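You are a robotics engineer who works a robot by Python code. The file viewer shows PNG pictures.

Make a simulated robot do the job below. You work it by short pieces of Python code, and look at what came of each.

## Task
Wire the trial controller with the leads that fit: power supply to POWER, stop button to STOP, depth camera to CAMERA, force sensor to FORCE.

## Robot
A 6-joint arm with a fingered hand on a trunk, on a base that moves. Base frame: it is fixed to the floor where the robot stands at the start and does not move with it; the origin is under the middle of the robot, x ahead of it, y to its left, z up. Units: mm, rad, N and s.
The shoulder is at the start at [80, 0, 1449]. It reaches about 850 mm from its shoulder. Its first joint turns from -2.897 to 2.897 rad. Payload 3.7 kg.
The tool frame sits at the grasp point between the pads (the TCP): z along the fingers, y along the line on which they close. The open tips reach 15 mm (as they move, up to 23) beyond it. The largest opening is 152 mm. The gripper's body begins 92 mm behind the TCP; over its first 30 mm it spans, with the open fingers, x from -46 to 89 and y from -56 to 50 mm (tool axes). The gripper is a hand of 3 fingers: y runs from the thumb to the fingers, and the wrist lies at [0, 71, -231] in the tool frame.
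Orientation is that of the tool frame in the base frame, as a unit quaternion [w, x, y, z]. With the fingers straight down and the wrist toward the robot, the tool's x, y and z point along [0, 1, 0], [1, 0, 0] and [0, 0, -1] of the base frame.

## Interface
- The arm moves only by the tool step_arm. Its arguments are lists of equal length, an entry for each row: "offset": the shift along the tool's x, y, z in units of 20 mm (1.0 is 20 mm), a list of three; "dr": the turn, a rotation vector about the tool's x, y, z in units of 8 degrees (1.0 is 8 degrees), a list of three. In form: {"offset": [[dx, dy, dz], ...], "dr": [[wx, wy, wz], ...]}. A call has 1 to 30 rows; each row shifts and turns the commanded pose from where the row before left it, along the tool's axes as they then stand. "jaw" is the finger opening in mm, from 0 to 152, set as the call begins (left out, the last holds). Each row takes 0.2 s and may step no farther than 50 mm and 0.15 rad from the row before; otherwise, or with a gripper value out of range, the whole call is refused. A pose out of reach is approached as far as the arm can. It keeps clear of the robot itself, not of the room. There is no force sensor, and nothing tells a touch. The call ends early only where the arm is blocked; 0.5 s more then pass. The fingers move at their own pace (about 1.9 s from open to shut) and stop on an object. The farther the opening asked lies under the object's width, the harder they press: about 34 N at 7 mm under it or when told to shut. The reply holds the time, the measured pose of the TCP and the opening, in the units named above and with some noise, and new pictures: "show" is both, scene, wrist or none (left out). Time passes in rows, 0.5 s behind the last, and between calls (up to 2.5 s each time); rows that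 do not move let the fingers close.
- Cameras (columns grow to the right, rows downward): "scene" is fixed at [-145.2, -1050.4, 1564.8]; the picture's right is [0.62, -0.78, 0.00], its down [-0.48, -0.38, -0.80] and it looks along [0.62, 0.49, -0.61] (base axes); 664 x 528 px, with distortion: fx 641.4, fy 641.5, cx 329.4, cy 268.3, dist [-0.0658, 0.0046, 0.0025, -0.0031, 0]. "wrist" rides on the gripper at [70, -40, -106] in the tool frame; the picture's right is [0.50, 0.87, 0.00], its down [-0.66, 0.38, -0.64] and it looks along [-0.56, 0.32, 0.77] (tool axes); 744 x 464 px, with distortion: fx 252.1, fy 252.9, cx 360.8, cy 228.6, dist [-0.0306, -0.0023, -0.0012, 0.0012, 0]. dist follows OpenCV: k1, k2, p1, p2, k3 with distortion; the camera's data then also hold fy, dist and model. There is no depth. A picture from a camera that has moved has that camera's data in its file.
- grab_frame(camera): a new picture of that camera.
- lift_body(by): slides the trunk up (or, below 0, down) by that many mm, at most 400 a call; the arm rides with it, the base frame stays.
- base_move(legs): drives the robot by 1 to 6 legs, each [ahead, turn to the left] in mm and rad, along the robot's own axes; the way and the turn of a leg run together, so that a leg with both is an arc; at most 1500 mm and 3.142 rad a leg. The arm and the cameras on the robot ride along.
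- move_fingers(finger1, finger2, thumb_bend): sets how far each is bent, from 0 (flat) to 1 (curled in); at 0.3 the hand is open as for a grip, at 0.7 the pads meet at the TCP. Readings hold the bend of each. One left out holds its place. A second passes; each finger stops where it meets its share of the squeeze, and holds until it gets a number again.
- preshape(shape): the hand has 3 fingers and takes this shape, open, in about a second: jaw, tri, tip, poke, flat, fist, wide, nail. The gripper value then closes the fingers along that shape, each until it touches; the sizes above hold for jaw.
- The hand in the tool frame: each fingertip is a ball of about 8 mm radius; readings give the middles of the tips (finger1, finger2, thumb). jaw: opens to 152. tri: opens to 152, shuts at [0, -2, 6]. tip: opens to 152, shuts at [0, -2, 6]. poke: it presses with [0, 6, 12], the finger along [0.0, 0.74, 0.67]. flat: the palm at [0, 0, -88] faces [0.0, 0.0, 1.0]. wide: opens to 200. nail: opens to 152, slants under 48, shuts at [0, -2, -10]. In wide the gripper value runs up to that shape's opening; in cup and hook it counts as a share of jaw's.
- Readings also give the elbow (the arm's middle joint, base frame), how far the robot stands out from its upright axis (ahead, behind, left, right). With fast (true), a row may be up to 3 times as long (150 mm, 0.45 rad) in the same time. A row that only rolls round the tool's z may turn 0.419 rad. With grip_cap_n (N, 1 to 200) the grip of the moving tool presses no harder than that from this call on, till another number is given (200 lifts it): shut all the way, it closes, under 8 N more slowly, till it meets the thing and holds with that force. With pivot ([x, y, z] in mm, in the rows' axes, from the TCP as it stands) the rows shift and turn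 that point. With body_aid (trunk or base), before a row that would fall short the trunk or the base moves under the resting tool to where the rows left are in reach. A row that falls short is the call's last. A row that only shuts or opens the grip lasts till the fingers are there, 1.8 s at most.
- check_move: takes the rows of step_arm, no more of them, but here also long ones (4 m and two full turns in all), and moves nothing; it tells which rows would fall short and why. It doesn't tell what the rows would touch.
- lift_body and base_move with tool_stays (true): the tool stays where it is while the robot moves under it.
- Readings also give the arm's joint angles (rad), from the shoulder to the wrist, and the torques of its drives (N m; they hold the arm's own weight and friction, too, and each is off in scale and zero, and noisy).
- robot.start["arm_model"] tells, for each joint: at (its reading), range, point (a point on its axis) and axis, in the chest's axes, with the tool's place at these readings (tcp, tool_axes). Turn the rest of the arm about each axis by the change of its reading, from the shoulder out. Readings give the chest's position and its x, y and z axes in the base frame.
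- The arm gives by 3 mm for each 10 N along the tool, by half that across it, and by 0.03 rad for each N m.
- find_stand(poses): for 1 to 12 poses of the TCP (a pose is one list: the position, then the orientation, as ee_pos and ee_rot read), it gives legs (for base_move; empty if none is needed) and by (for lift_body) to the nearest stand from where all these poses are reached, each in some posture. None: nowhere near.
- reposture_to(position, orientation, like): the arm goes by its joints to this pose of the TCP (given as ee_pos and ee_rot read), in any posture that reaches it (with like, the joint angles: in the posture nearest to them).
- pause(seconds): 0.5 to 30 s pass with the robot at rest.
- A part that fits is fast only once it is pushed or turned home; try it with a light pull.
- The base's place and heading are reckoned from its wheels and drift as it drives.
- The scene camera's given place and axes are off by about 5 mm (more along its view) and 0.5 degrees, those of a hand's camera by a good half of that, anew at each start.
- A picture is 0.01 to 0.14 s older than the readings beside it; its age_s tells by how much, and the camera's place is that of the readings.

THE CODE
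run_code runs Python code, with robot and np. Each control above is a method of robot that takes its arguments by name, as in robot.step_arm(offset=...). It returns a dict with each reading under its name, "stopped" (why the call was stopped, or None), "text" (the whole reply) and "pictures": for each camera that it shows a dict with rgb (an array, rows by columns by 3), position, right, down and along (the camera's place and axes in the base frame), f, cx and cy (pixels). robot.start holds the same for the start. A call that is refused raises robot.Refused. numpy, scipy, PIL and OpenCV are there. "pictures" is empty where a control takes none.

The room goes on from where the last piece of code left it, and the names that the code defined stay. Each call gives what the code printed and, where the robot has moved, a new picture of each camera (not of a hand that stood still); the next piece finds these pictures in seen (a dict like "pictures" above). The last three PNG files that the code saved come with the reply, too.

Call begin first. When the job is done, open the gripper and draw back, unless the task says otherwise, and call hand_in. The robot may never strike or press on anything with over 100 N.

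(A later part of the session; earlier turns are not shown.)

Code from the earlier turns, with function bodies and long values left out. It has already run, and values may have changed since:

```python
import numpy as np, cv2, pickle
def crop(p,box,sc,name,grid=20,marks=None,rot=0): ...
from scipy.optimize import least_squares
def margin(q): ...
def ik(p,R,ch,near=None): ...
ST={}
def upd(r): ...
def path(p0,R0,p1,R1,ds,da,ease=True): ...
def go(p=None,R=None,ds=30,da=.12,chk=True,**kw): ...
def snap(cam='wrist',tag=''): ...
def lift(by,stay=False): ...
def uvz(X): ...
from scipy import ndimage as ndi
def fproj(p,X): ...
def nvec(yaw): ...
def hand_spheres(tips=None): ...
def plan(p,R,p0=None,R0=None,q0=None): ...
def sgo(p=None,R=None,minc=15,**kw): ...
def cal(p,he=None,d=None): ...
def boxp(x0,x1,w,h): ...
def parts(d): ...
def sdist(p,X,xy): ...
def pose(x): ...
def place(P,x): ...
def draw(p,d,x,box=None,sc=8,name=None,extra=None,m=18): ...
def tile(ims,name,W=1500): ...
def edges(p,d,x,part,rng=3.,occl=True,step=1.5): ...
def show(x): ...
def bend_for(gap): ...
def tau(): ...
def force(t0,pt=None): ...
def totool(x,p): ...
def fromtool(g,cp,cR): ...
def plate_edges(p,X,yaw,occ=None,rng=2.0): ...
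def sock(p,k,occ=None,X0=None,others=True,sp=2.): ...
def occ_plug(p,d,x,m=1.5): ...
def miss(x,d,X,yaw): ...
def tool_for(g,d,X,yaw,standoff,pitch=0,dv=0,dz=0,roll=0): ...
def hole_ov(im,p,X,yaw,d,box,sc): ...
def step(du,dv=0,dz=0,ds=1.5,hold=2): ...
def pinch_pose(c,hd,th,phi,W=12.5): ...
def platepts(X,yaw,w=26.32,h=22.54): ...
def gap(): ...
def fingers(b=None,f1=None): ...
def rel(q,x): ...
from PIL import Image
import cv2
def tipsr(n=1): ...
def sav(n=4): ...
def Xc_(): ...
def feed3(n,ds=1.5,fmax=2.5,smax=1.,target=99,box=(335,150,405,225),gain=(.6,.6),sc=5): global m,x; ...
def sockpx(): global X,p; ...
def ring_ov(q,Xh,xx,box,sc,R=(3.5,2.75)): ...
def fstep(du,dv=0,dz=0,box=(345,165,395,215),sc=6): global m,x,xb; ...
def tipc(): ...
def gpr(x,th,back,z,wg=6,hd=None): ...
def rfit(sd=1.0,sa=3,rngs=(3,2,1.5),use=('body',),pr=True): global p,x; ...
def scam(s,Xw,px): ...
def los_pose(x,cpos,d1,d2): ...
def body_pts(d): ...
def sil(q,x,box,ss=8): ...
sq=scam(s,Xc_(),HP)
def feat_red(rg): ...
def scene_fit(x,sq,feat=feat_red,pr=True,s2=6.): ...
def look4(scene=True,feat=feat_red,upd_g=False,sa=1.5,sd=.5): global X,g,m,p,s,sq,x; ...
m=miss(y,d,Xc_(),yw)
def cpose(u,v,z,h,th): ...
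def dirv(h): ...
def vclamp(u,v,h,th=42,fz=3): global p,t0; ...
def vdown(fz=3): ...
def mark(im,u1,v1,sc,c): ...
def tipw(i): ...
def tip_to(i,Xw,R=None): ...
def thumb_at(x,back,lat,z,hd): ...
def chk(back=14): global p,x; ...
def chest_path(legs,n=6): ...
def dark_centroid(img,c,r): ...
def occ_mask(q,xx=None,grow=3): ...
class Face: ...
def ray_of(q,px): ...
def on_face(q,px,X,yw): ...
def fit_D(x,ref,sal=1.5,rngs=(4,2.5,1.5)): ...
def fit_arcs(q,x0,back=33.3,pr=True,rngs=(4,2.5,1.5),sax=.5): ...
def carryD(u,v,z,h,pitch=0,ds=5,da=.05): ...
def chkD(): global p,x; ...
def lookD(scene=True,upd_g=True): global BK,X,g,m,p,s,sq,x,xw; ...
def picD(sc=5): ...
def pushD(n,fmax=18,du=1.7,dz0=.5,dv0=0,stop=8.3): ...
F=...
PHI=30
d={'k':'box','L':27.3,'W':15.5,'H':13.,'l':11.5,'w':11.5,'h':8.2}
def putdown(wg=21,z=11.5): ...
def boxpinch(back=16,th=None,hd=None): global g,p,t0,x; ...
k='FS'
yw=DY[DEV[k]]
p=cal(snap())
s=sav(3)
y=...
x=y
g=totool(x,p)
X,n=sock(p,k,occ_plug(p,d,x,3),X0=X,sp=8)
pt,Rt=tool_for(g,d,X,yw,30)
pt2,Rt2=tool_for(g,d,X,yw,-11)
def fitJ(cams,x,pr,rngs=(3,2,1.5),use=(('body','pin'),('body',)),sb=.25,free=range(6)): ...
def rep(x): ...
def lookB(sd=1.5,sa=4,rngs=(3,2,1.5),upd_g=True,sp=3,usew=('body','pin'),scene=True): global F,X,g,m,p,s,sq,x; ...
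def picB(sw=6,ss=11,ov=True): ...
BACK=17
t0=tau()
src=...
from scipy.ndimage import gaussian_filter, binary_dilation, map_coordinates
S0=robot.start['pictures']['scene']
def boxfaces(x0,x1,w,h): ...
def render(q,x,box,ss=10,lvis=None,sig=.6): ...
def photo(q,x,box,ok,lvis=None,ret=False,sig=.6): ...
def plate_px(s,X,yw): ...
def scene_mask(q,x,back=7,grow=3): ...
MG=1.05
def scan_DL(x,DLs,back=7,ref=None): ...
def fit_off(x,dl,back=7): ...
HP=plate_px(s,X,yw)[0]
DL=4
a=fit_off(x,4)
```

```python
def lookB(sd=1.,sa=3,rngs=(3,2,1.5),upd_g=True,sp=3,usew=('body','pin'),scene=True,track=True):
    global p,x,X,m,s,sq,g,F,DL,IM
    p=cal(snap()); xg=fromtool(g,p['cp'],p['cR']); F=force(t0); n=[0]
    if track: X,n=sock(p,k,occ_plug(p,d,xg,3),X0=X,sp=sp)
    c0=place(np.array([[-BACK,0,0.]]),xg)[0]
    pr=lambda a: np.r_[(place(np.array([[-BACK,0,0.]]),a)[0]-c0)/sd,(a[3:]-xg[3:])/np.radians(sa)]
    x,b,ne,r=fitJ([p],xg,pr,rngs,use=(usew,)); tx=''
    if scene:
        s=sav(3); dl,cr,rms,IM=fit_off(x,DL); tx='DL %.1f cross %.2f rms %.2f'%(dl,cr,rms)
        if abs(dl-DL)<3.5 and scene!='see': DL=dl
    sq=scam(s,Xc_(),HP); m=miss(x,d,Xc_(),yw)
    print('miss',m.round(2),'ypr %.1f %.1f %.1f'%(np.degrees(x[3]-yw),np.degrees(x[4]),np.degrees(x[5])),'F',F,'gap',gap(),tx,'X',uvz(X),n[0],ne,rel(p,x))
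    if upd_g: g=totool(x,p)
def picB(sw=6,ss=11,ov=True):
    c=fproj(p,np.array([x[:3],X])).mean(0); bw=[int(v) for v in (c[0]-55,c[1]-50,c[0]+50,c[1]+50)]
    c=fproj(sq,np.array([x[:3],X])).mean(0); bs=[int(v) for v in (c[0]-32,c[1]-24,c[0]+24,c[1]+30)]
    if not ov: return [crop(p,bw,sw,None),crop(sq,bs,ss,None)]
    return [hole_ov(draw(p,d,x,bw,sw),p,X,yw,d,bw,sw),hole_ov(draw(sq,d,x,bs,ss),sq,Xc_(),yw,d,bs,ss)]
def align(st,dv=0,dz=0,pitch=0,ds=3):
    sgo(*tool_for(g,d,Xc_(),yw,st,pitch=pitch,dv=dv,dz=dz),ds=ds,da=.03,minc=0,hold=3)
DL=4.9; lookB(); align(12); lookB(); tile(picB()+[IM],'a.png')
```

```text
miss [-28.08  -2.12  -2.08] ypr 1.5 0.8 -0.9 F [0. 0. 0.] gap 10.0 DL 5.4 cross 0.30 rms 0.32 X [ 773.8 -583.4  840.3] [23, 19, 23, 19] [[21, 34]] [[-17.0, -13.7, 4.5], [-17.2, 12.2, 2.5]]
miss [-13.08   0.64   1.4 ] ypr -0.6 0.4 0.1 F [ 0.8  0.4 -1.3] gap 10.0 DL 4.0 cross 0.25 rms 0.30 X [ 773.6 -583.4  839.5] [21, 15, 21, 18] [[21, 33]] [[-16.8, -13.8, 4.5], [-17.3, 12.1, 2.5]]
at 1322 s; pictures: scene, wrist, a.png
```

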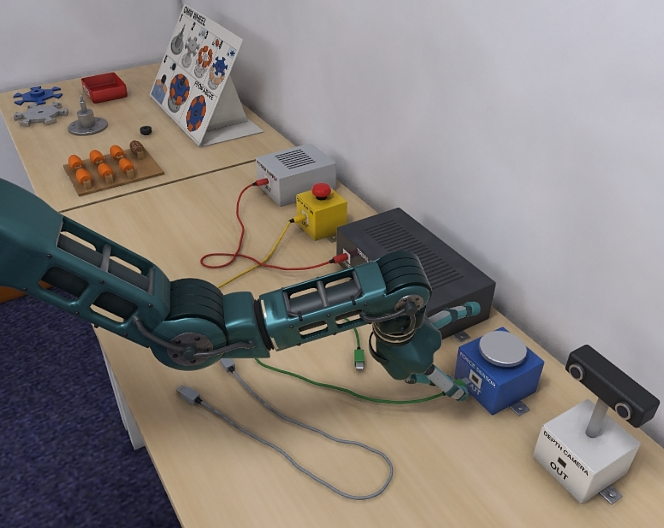

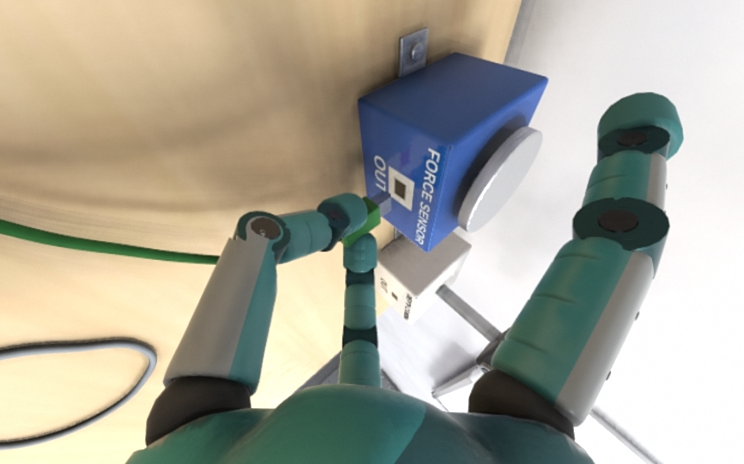

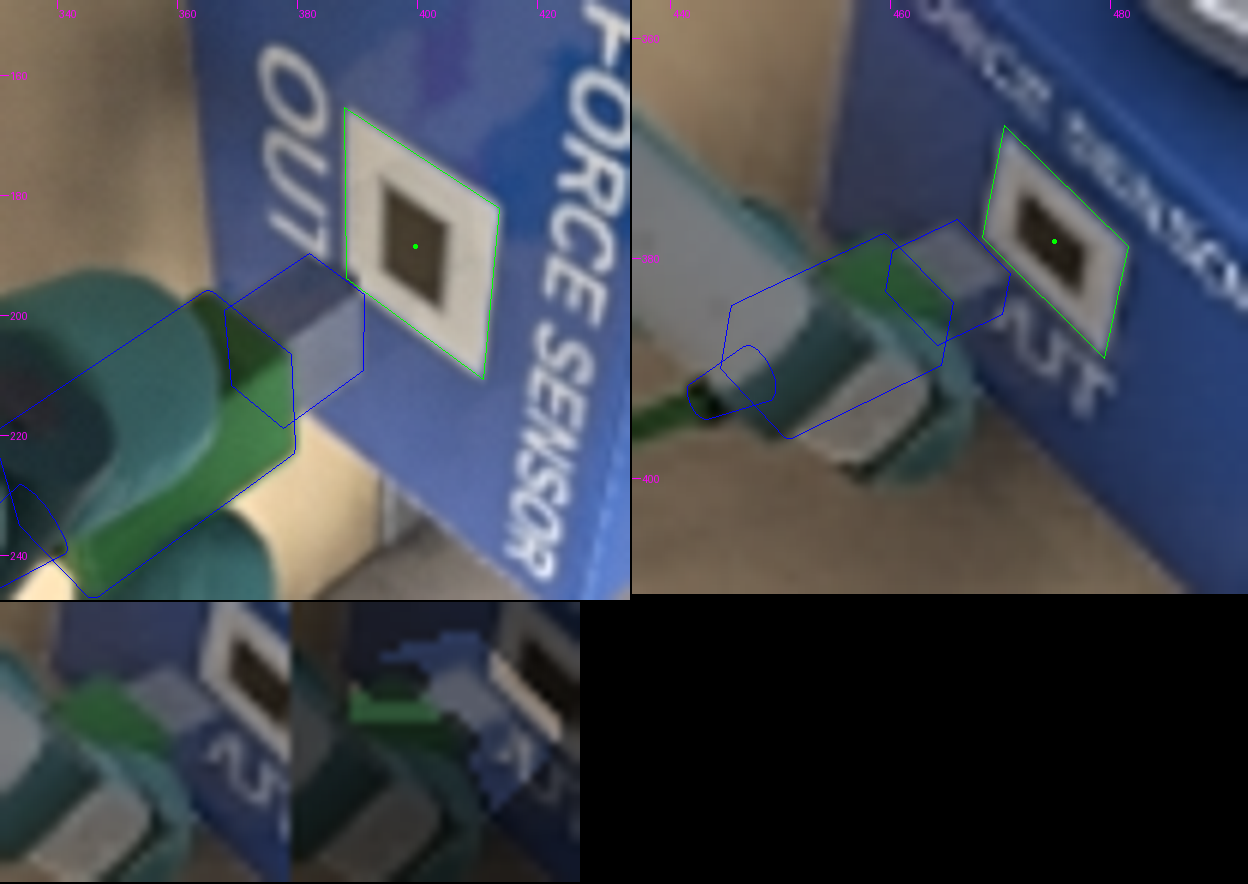

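```python
def scene_mask(q,x,back=7,grow=3):
    P=np.r_[boxp(-back,0,d['W'],d['H']),boxp(0,d['l'],d['w'],d['h'])]; uv=fproj(q,place(P,x))
    box=(int(uv[:,0].min())-6,int(uv[:,1].min())-6,int(uv[:,0].max())+7,int(uv[:,1].max())+7)
    M=np.zeros((box[3]-box[1],box[2]-box[0]),np.uint8); cv2.fillConvexPoly(M,np.round(cv2.convexHull((uv-box[:2]).astype(np.float32))[:,0]).astype(np.int32),1)
    rg=q['rgb'][box[1]:box[3],box[0]:box[2]].astype(float); S=rg.sum(2)+10
    teal=((rg[...,1]-rg[...,0])/S>.055)&((rg[...,2]-rg[...,0])/S>.055)&((rg[...,2]-rg[...,1])/S<.07)
    ok=binary_dilation(M>0,iterations=grow); near=np.zeros_like(ok)
    Yy,Xx=np.mgrid[box[1]:box[3],box[0]:box[2]]
    C,rad=hand_spheres(); Cw=ST['cp']+C@ST['cR'].T; dist=np.linalg.norm(Cw-q['position'],axis=1); dp=np.linalg.norm(x[:3]-q['position'])
    for c,r_,ds in zip(fproj(q,Cw),rad,dist):
        rr=np.hypot(Xx-c[0],Yy-c[1])-r_*q['f']/ds
        if ds<dp+2: ok&=rr>0
        near|=rr<2.5
    return box,ok&~binary_dilation(ndi.binary_opening(teal,np.ones((2,2)))&near,iterations=1)
lookB(); align(5.5); lookB(); ims=picB()+[IM]
if abs(m[1])<1.5 and abs(m[2])<1.5: align(2); lookB(); ims+=picB()+[IM]
tile(ims,'a.png',W=1900)
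```

```text
miss [-13.14   0.72   1.47] ypr -0.9 0.4 -0.1 F [ 0.8  0.4 -1.3] gap 10.0 DL 3.7 cross 0.26 rms 0.32 X [ 773.6 -583.4  839.5] [20, 15, 21, 18] [[22, 32]] [[-16.7, -13.9, 4.5], [-17.3, 12.0, 2.5]]
miss [-4.97 -0.24 -0.58] ypr 0.3 -0.2 -0.0 F [ 0.8  0.2 -1.2] gap 10.0 DL 5.8 cross -0.16 rms 0.49 X [ 773.8 -584.6  839. ] [20, 8, 10, 12] [[16, 27]] [[-16.7, -13.9, 4.4], [-17.2, 12.0, 2.5]]
miss [-2.18 -0.5   0.18] ypr -0.1 -0.0 -0.0 F [ 0.4  0.1 -0.4] gap 10.0 DL 3.5 cross 0.07 rms 0.35 X [ 772.8 -582.5  839.9] [20, 6, 10, 14] [[15, 28]] [[-16.7, -13.9, 4.4], [-17.2, 12.0, 2.5]]
at 1325 s; pictures: scene, wrist, a.png
```

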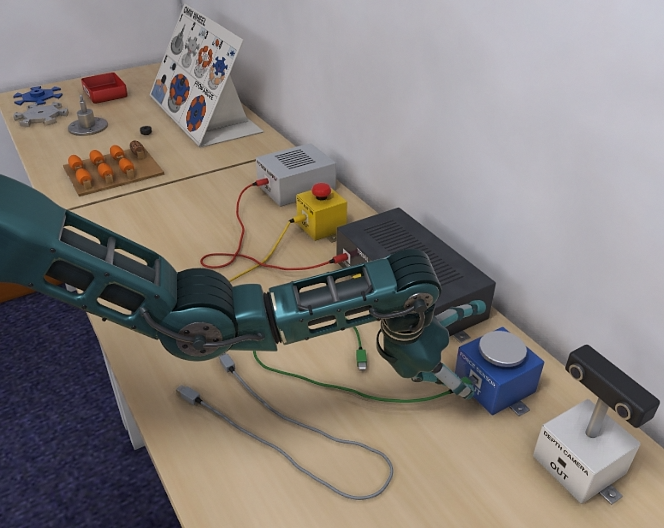

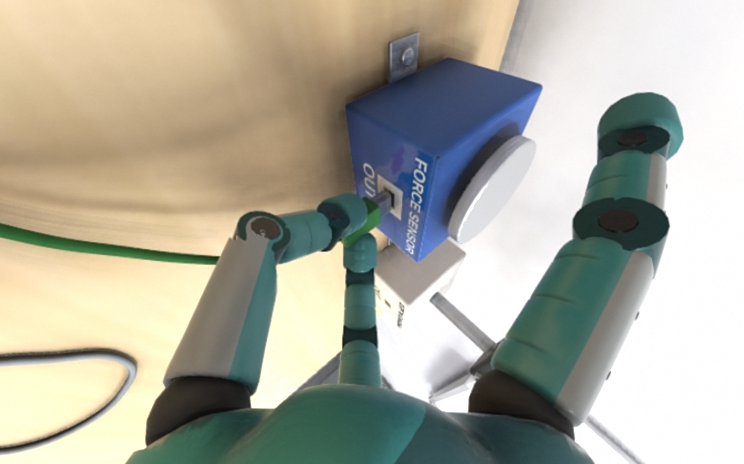

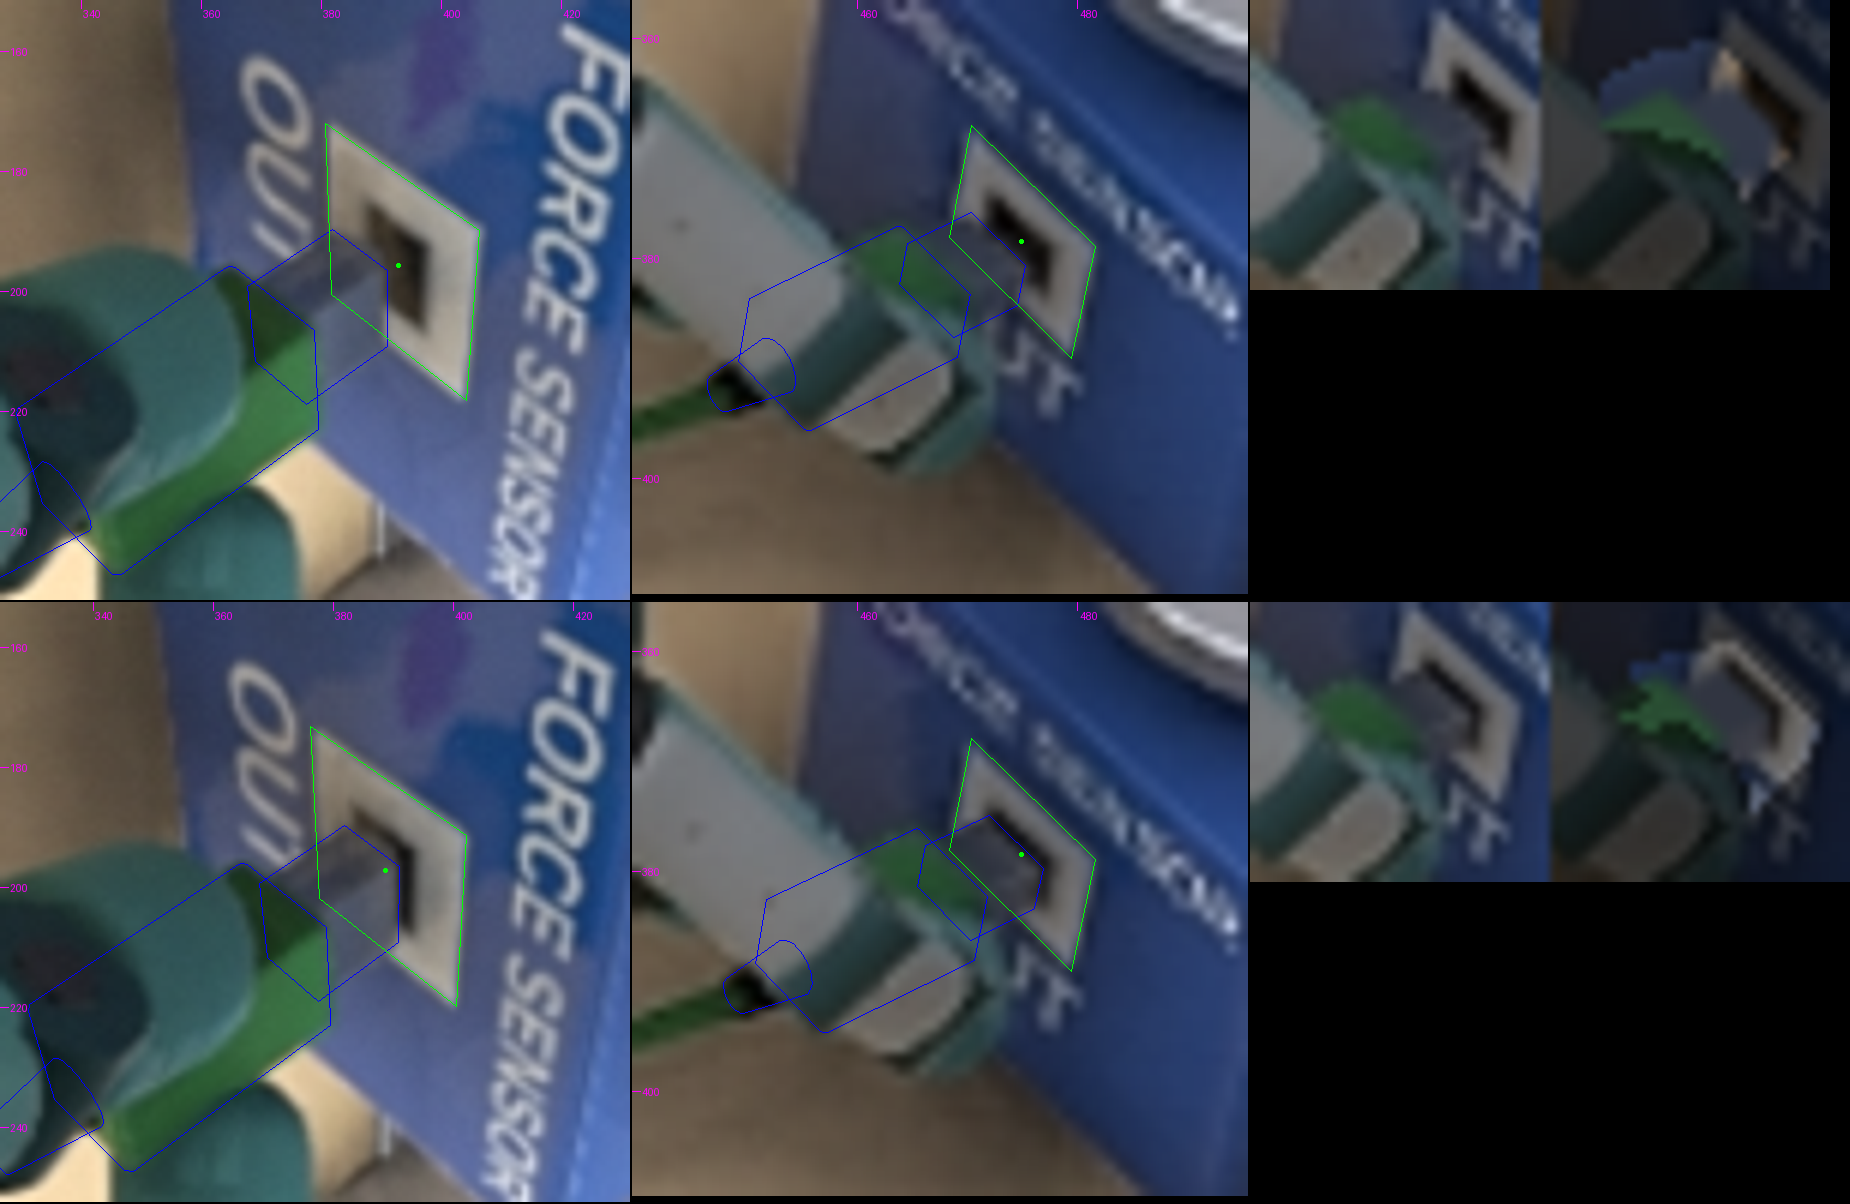

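```python
t0=tau(); ims=[]
step(1.3,.4,-.1,ds=1); lookB()
for i in range(8):
    if F[0]<-3.5 or m[0]>10.5: break
    step(1.3,np.clip(-m[1]*.5,-.3,.3),np.clip(-m[2]*.5,-.3,.3),ds=1); lookB(usew=('body',),sa=2,sd=.6); 
tile(picB()+picB(ov=False),'a.png')
```

```text
miss [-0.04  0.91  1.18] ypr 2.3 1.9 0.6 F [ 0.5 -0.2 -1.3] gap 10.0 DL 4.3 cross 0.35 rms 0.35 X [ 772.4 -582.5  839.5] [18, 6, 10, 13] [[13, 33]] [[-17.2, -14.2, 4.4], [-16.7, 11.7, 2.1]]
miss [0.56 0.91 0.15] ypr 2.2 1.9 0.6 F [-0.1 -0.4 -2.1] gap 10.0 DL 3.8 cross 0.19 rms 0.27 X [ 772.5 -582.7  840.6] [19, 7, 8, 12] [[13]] [[-16.9, -14.0, 4.4], [-16.4, 11.9, 2.1]]
miss [0.69 0.73 0.15] ypr 2.2 1.8 0.6 F [-1.  -0.  -1.3] gap 10.0 DL 4.2 cross 0.13 rms 0.27 X [ 773.7 -583.2  840.2] [19, 7, 9, 13] [[13]] [[-16.8, -14.0, 4.4], [-16.3, 11.9, 2.2]]
miss [1.28 0.28 0.18] ypr 2.4 1.6 0.6 F [-2.5  1.  -0.9] gap 10.2 DL 4.6 cross 0.18 rms 0.27 X [ 774.6 -583.2  839.6] [18, 6, 10, 14] [[12]] [[-17.1, -14.3, 4.1], [-16.2, 11.9, 2.3]]
miss [1.91 0.43 0.21] ypr 2.4 1.6 0.6 F [-4.5  0.5 -0.3] gap 10.2 DL 4.8 cross 0.21 rms 0.25 X [ 775.2 -583.7  839.3] [18, 7, 9, 7] [[11]] [[-17.0, -14.2, 4.2], [-16.1, 12.0, 2.4]]
at 1330 s; pictures: scene, wrist, a.png
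```

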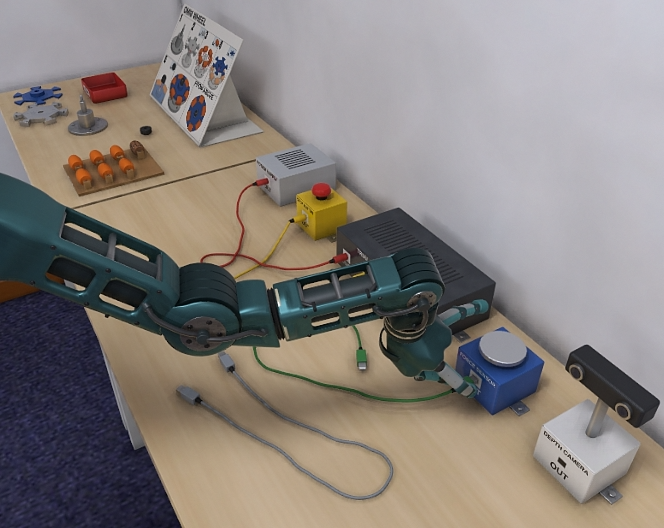

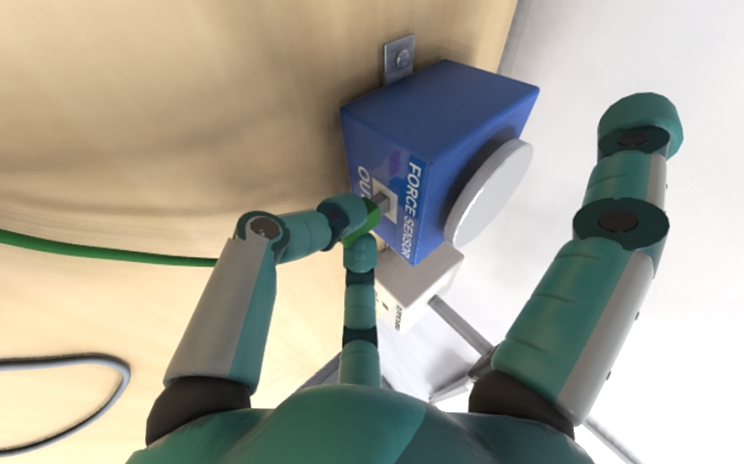

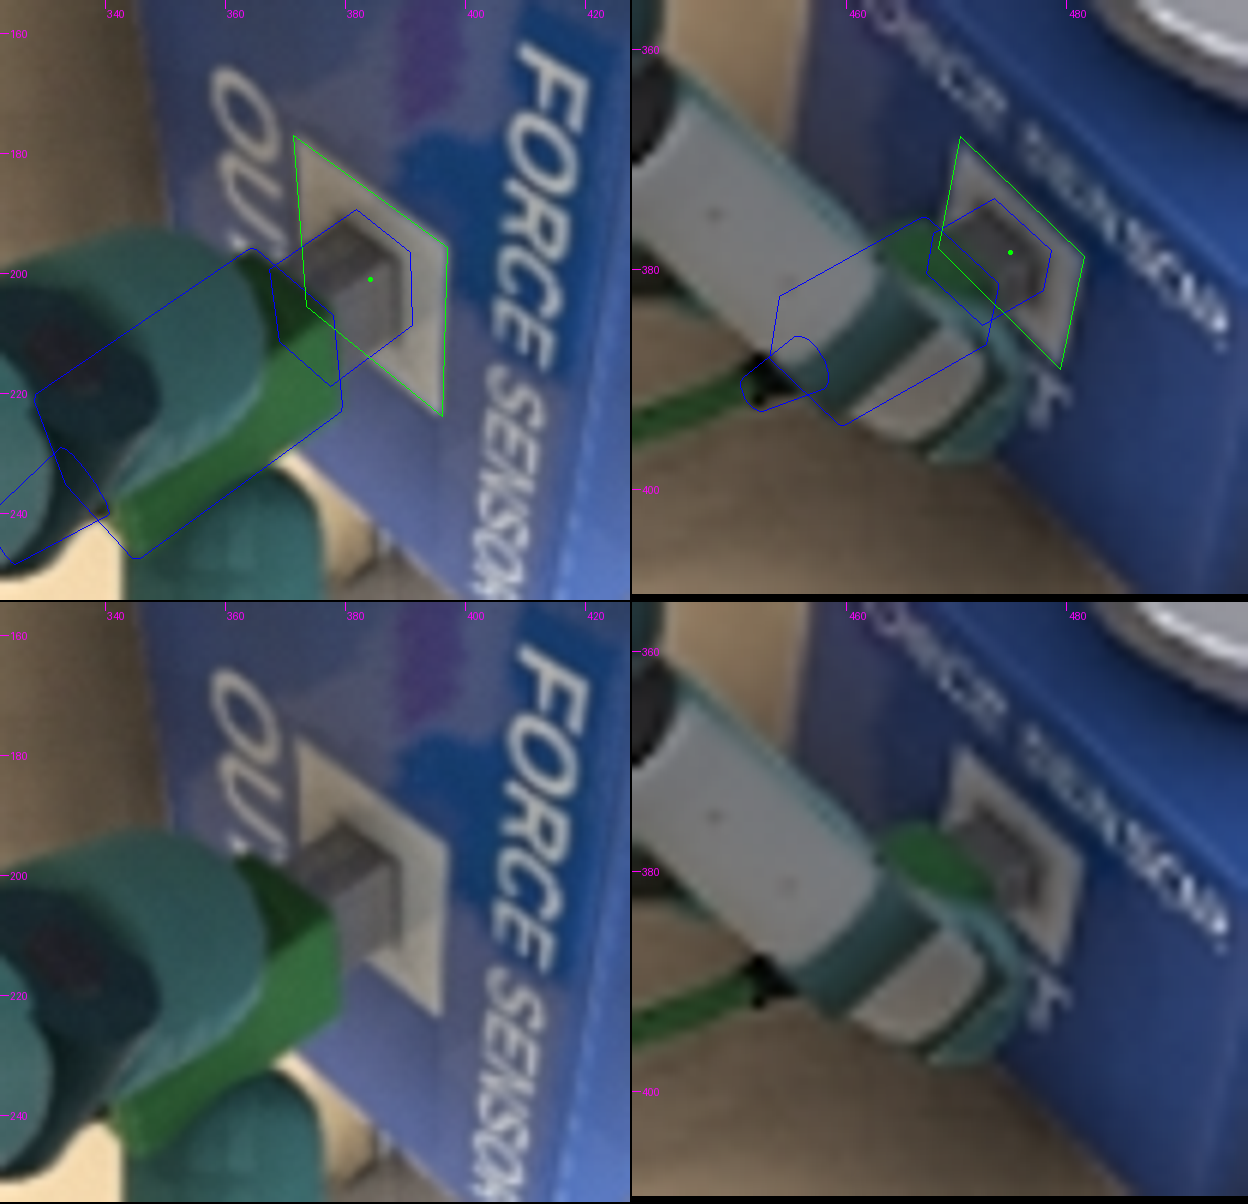

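```python
ims=[]
for i in range(3):
    step(1.5,0,.3,ds=1); lookB(usew=('body',),sa=2,sd=1.); ims+=picB(4,7,False)
    if F[0]<-11 or np.mean(np.array(rel(p,x))[:,0])>-14.5 or gap()<8.5: break
tile(ims,'a.png')
```

```text
miss [2.77 0.28 0.24] ypr 2.5 1.5 0.6 F [-5.7  0.5 -0.6] gap 10.2 DL 4.4 cross 0.22 rms 0.26 X [ 775.5 -583.4  839.7] [10, 6, 10, 7] [[12]] [[-16.9, -14.1, 4.3], [-16.0, 12.0, 2.5]]
miss [3.11 0.33 0.47] ypr 2.5 1.4 0.6 F [-6.5  0.3 -1.4] gap 10.2 DL 5.9 cross 0.30 rms 0.29 X [ 777.3 -584.6  838.8] [10, 6, 10, 8] [[12]] [[-16.9, -14.1, 4.4], [-15.9, 12.1, 2.6]]
miss [4.83 0.6  0.67] ypr 2.5 1.4 0.5 F [-6.7  0.3 -0.2] gap 10.2 DL 4.7 cross 0.40 rms 0.31 X [ 776.4 -584.1  839.5] [10, 6, 9, 7] [[8]] [[-16.8, -13.9, 4.4], [-15.8, 12.2, 2.6]]
at 1332 s; pictures: scene, wrist, a.png
```

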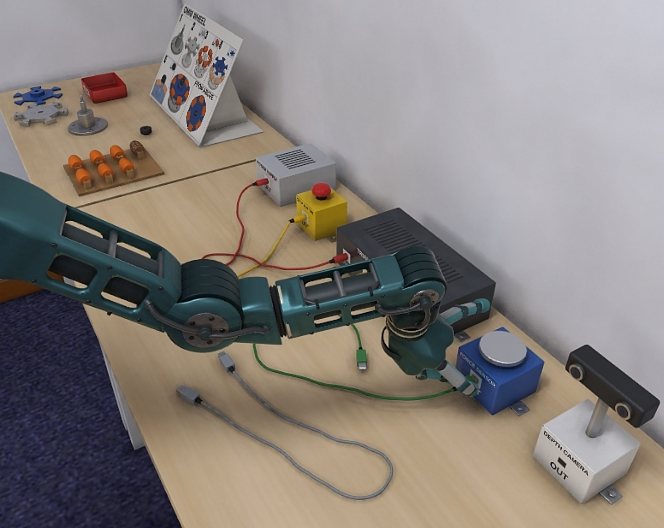

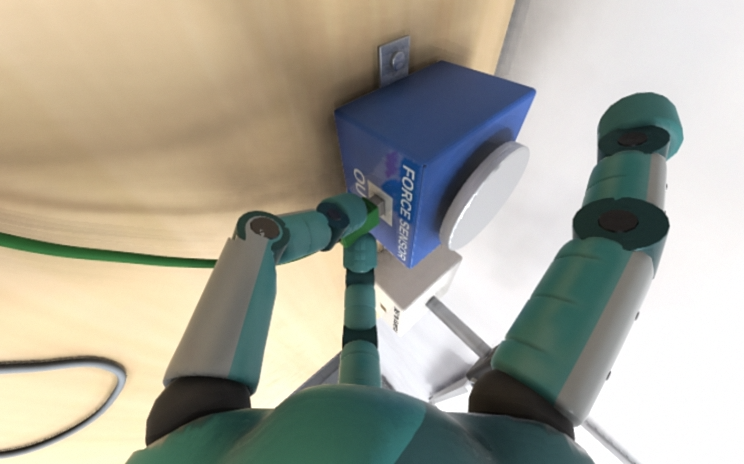

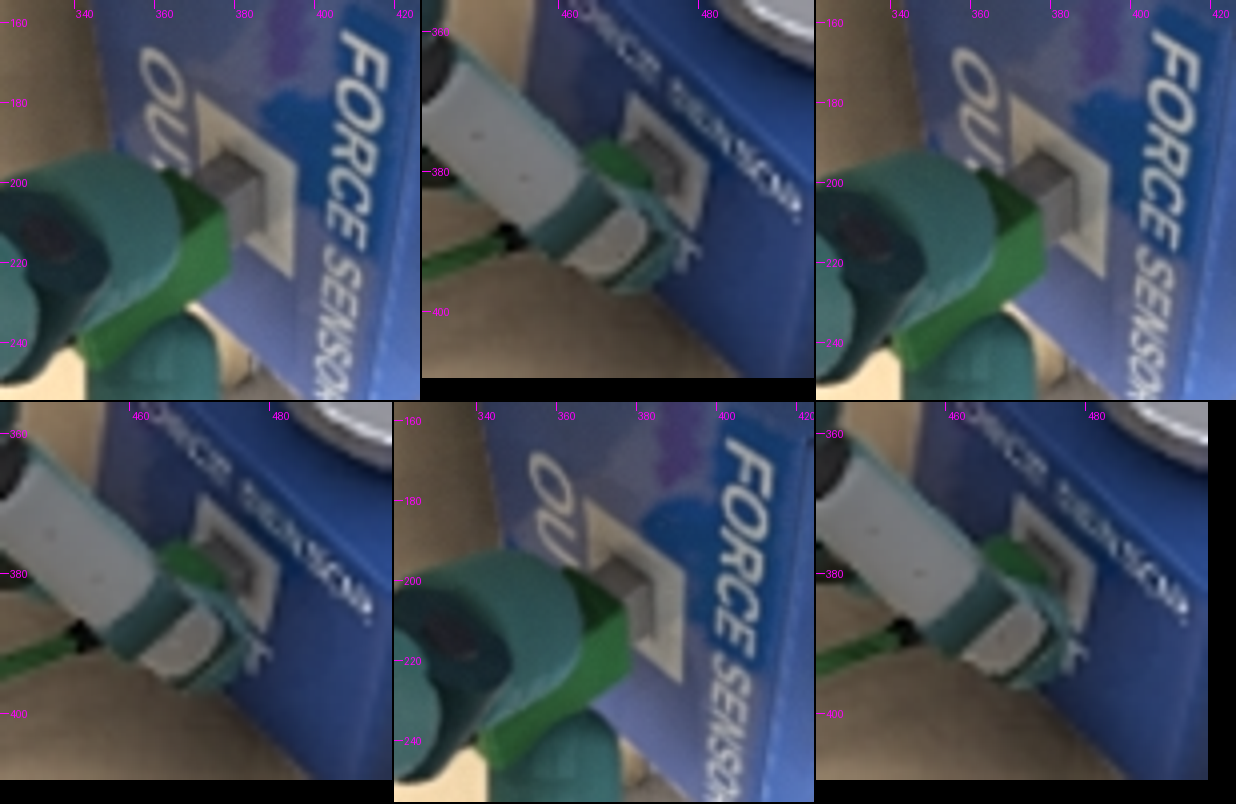

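```python
ims=[]
for i in range(6):
    step(1.5,0,0,ds=1); lookB(usew=('body',),sa=2,sd=1.,scene='see',sp=1.5); ims+=picB(3.5,6,False)
    if F[0]<-12.5 or np.mean(np.array(rel(p,x))[:,0])>-14 or gap()<8.5: break
tile(ims,'a.png')
```

```text
miss [5.01 0.24 0.39] ypr 2.7 1.2 0.4 F [-6.7  0.  -1.1] gap 10.2 DL 4.1 cross 0.42 rms 0.30 X [ 777.7 -583.9  839.7] [10, 6, 10, 8] [[9]] [[-16.8, -13.8, 4.3], [-15.8, 12.4, 2.6]]
miss [5.88 0.25 0.34] ypr 2.7 1.3 0.5 F [-7.8 -0.2 -1.9] gap 10.2 DL 4.4 cross 0.38 rms 0.37 X [ 778.4 -584.   839.8] [10, 6, 10, 7] [[6]] [[-16.9, -13.8, 4.3], [-15.8, 12.4, 2.6]]
miss [ 7.38 -1.07 -0.95] ypr 2.6 1.4 0.6 F [-10.4  -0.3  -1.2] gap 10.2 DL 2.8 cross 0.15 rms 0.31 X [ 778.3 -582.7  841.1] [11, 6, 9, 7] [[9]] [[-16.7, -13.7, 4.4], [-15.7, 12.4, 2.6]]
miss [ 7.17 -0.7  -0.16] ypr 2.5 1.4 0.6 F [-12.9   1.3   0.8] gap 10.2 DL 3.8 cross 0.33 rms 0.36 X [ 779.8 -583.2  840.3] [10, 6, 9, 8] [[6]] [[-16.6, -13.7, 4.4], [-15.6, 12.5, 2.6]]
at 1336 s; pictures: scene, wrist, a.png
```

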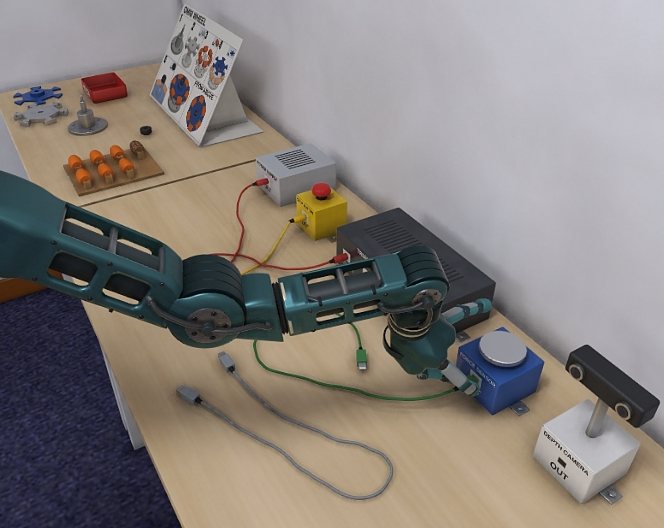

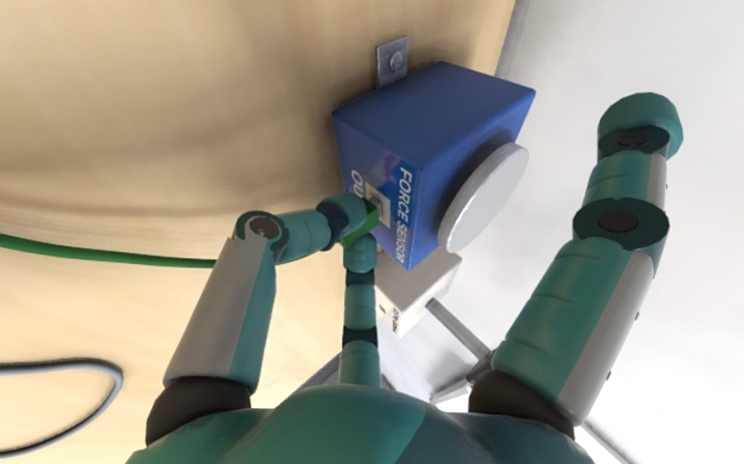

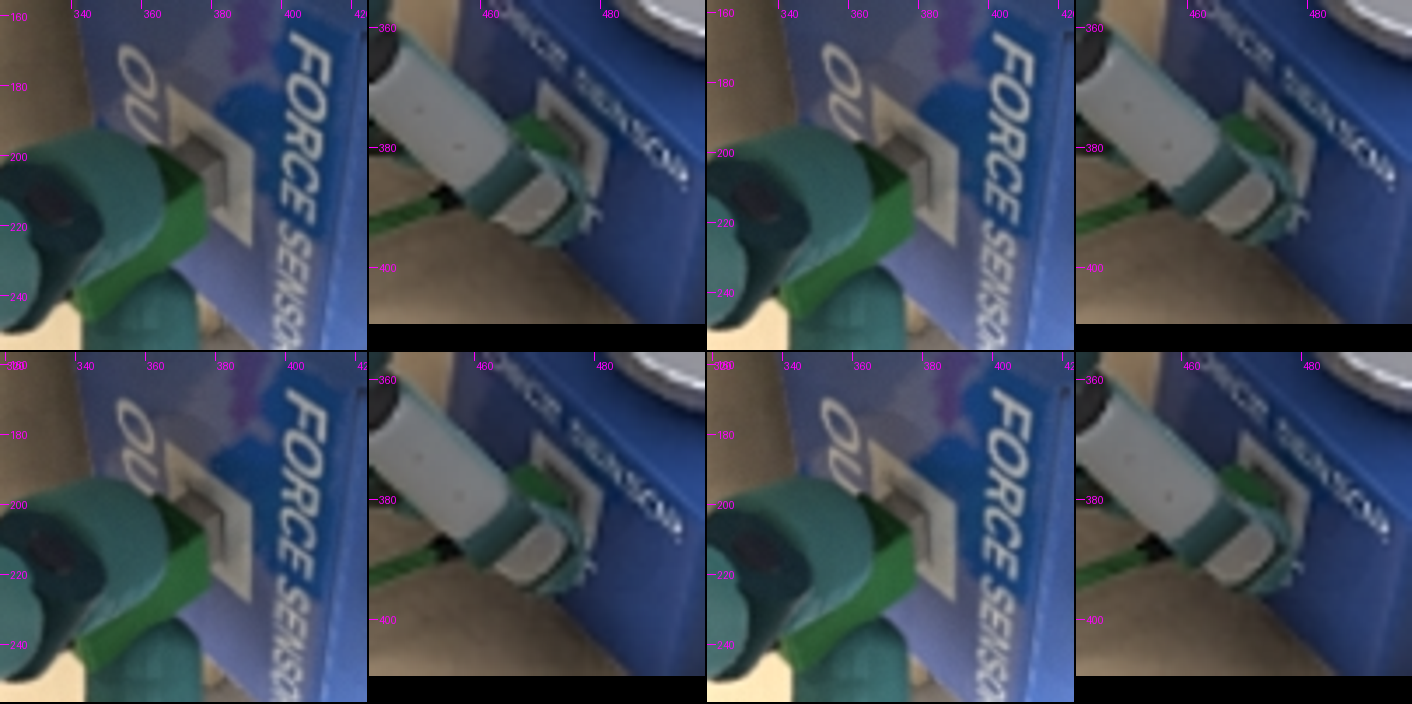

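```python
ims=[]
for i in range(5):
    step(1.5,0.1,0.1,ds=1); lookB(usew=('body',),sa=2,sd=1.,scene='see',sp=1.5); ims+=picB(3.5,6,False)
    if F[0]<-19 or np.mean(np.array(rel(p,x))[:,0])>-14 or gap()<8.5 or m[0]>10.3: break
tile(ims,'a.png')
```

```text
miss [ 7.49 -0.75 -0.46] ypr 2.5 1.4 0.5 F [-14.1   0.6  -0.7] gap 10.1 DL 3.7 cross 0.03 rms 0.34 X [ 780.7 -583.2  840.5] [9, 5, 8, 8] [[12]] [[-16.3, -13.6, 4.5], [-16.2, 12.5, 2.4]]
miss [ 8.29 -1.54 -1.11] ypr 2.4 1.6 0.5 F [-14.4   0.3  -0.1] gap 10.1 DL 2.9 cross -0.14 rms 0.34 X [ 780.9 -582.5  841.2] [6, 5, 8, 7] [[9]] [[-15.8, -13.6, 4.7], [-15.7, 12.5, 2.5]]
miss [ 8.42 -2.08 -1.18] ypr 2.4 1.4 0.5 F [-14.3   0.2  -0.8] gap 10.1 DL -0.3 cross 0.94 rms 0.40 X [ 781.2 -582.1  841.1] [0, 0, 7, 8] [[10]] [[-14.7, -13.4, 4.8], [-14.7, 12.7, 2.7]]
miss [ 8.59 -2.41 -1.47] ypr 2.2 1.6 0.6 F [-14.1   0.2  -2.1] gap 10.1 DL 0.8 cross 0.03 rms 0.44 X [ 781.6 -581.9  841.4] [0, 0, 7, 8] [[11]] [[-13.7, -13.3, 5.0], [-13.8, 12.8, 2.9]]
at 1340 s; pictures: scene, wrist, a.png
```

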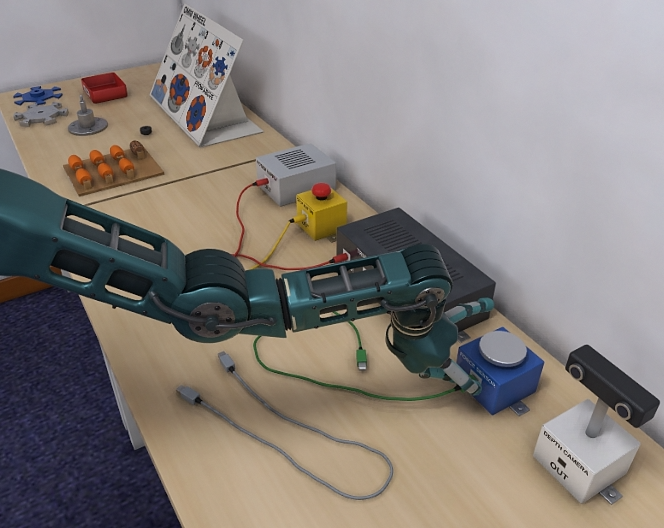

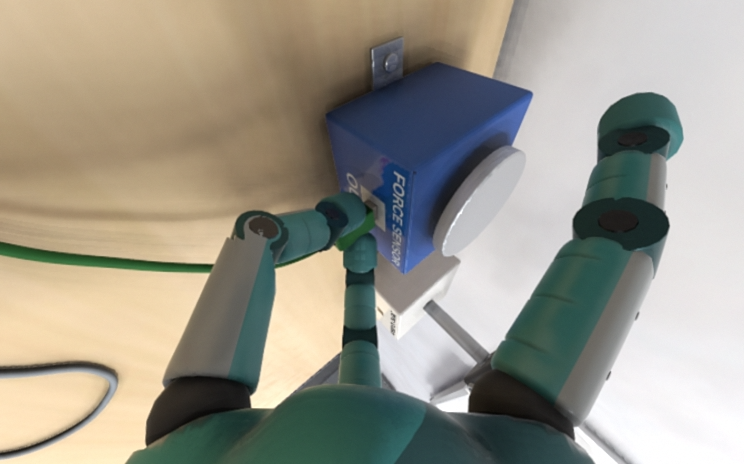

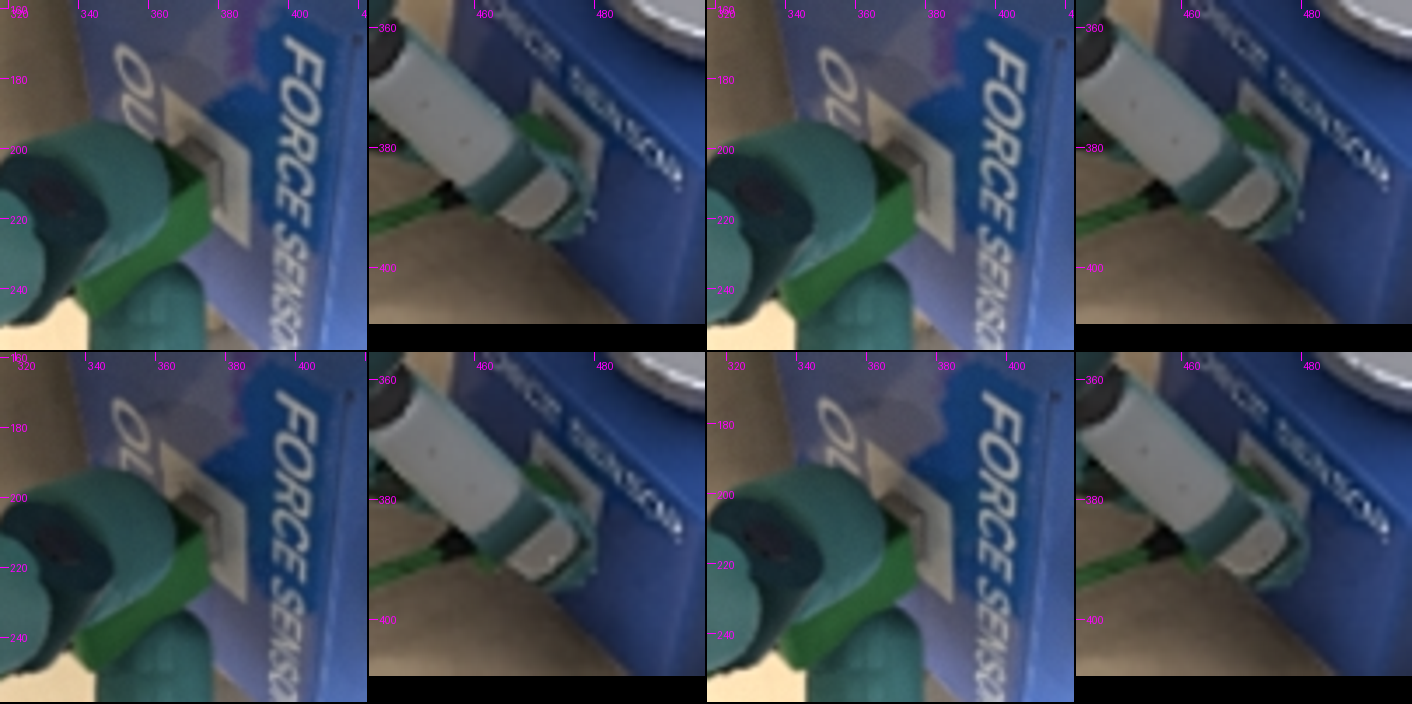

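```python
for i in range(6):
    step(-1.7,0,-.1,ds=1); F=force(t0); print(F)
    if F[0]>-1.5: break
X=X-nvec(yw)*1.7*(i+1)*.9
fingers(bend_for(26)); go(hold=1,grip_cap_n=200); upd(robot.pause(seconds=.5)); print(gap(),force(t0),tipsr())
p=cal(snap()); s=sav(3); xg=fromtool(g,p['cp'],p['cR']); X,n=sock(p,k,occ_plug(p,d,xg,3),X0=X,sp=3); print(uvz(X),n)
sq=scam(s,Xc_(),HP); x=xg
tile(picB(ov=False)+picB(),'a.png')
```

```text
[-12.6  -1.   -1.7]
[-10.4  -1.4  -1.9]
[-7.4 -1.4 -0.7]
[-4.  -1.1 -2.2]
[-1.3 -1.4 -2.5]
28.8 [ 0.3 -0.3 -1. ] ([(114.2, 0.0, -12.4), (26.6, 0.3, 6.4), (25.2, 0.1, 5.3)], [0.02, 0.6, 0.61])
[ 773.2 -583.   840.2] [[11, 5, 8, 7]]
at 1346 s; pictures: scene, wrist, a.png
```

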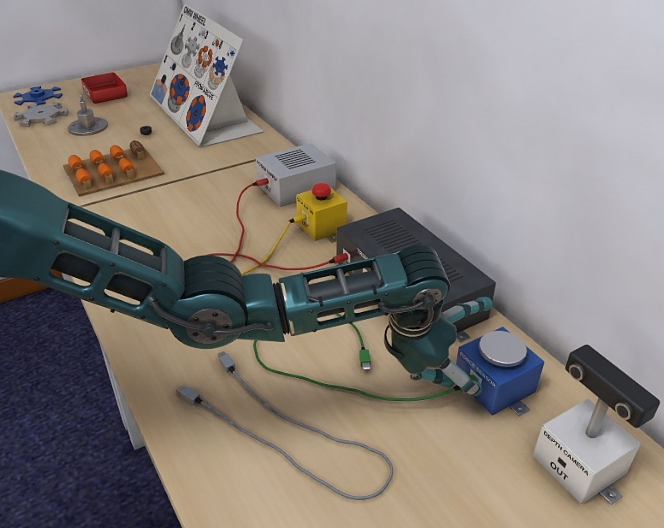

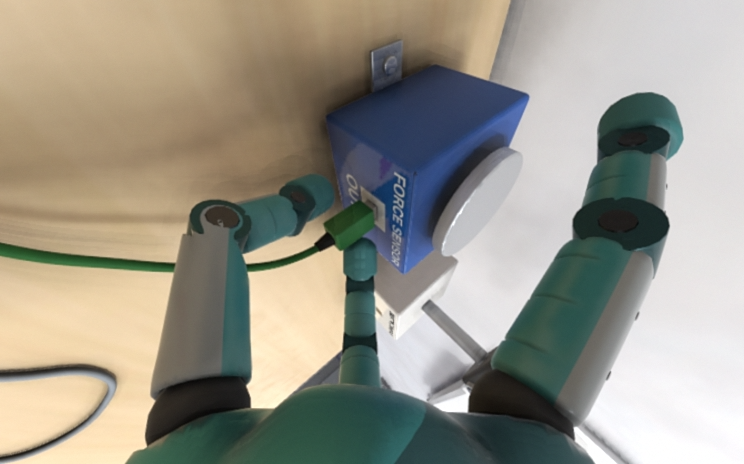

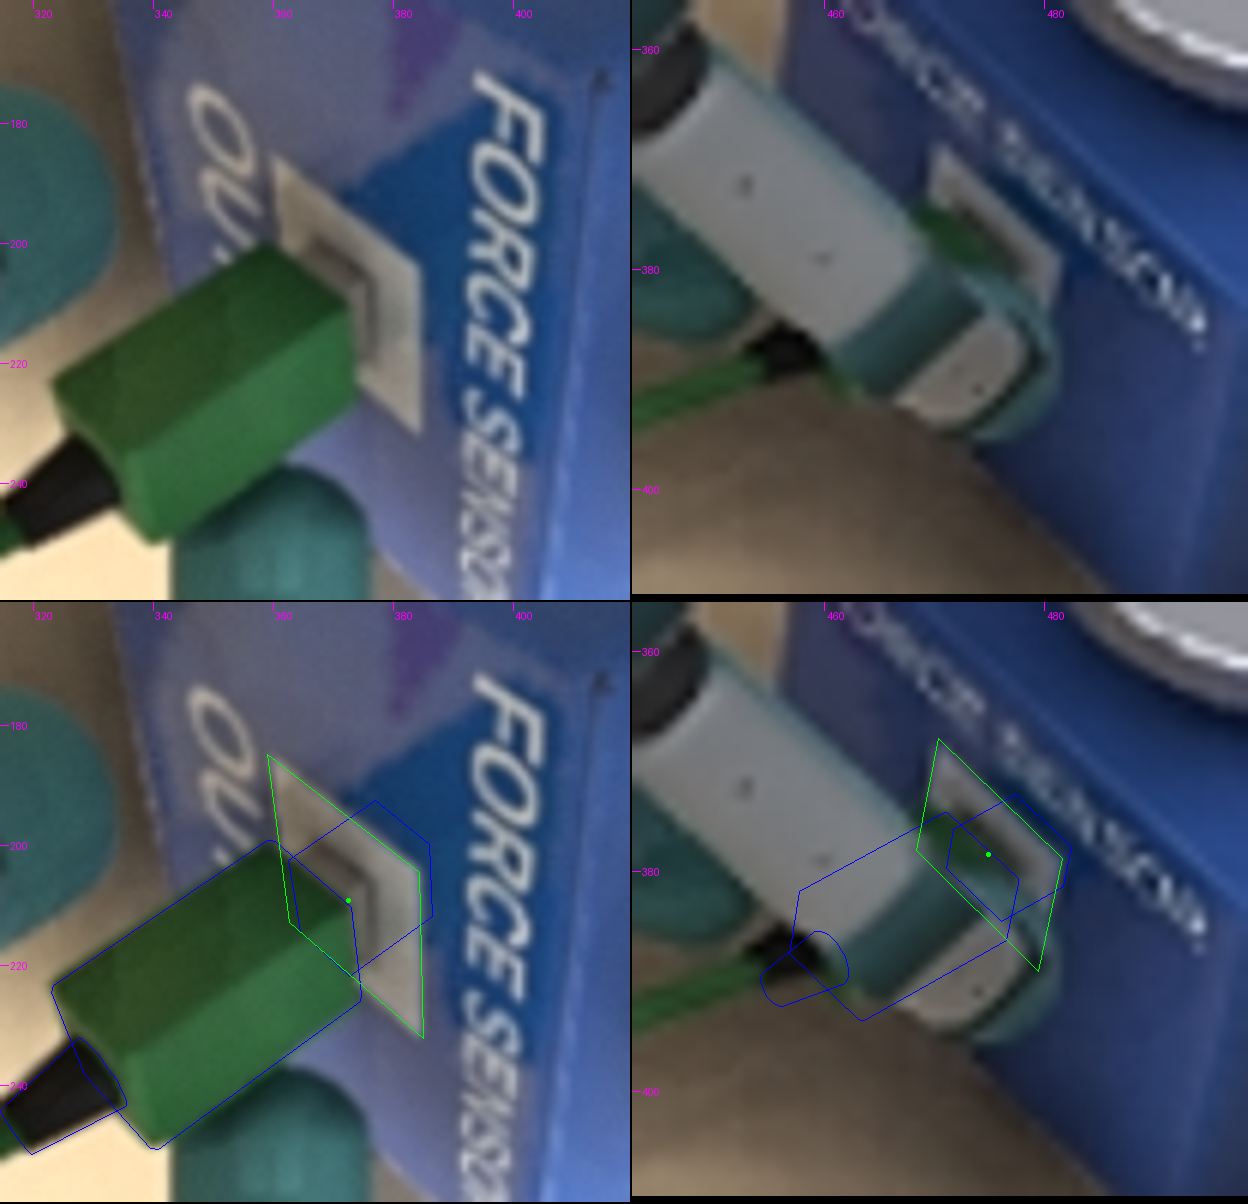

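```python
x,b,ne,r=fitJ([p],xg,lambda a:np.r_[(a[:3]-xg[:3])/1.,(a[3:]-np.array([yw,0,0]))/np.radians(3)],use=(('body',),)); print(show(x),rel(p,x))
fingers(bend_for(38))
def relpose(x,th=45,back=36.5,wg=4,dz=0): 
    c=place(np.array([[-back,0,0.]]),x)[0]+[0,0,dz]; return pinch_pose(c,yw,th,PHI,wg)
pt,Rt=relpose(x); T=np.array(ST['r']['fingertips'])[[1,2]]
for a,b in path(ST['cp'],ST['cR'],pt,Rt,6,.12,ease=False): print((((a+T@b.T)-x[:3])@pose(x)[1]).round(0).tolist())
print(plan(pt,Rt))
```

```text
[ 768.2 -580.9  841.3] yaw -1.5 pitch 0.6 roll -0.5 [[-15.0, -16.8, 7.3], [-24.1, 23.6, -9.7]]
[[-23.0, -22.0, 5.0], [-31.0, 28.0, -13.0]]
[[-28.0, -23.0, 2.0], [-34.0, 28.0, -11.0]]
[[-34.0, -24.0, -1.0], [-37.0, 28.0, -10.0]]
[[-39.0, -25.0, -4.0], [-41.0, 28.0, -8.0]]
[[-44.0, -26.0, -7.0], [-44.0, 27.0, -6.0]]
(np.float64(0.3434346459488553), np.float64(12.51035548811035), array([ 0.52 ,  0.721,  0.   ,  0.934,  0.696, -1.651,  0.327]))
at 1347 s; pictures: scene, wrist
```

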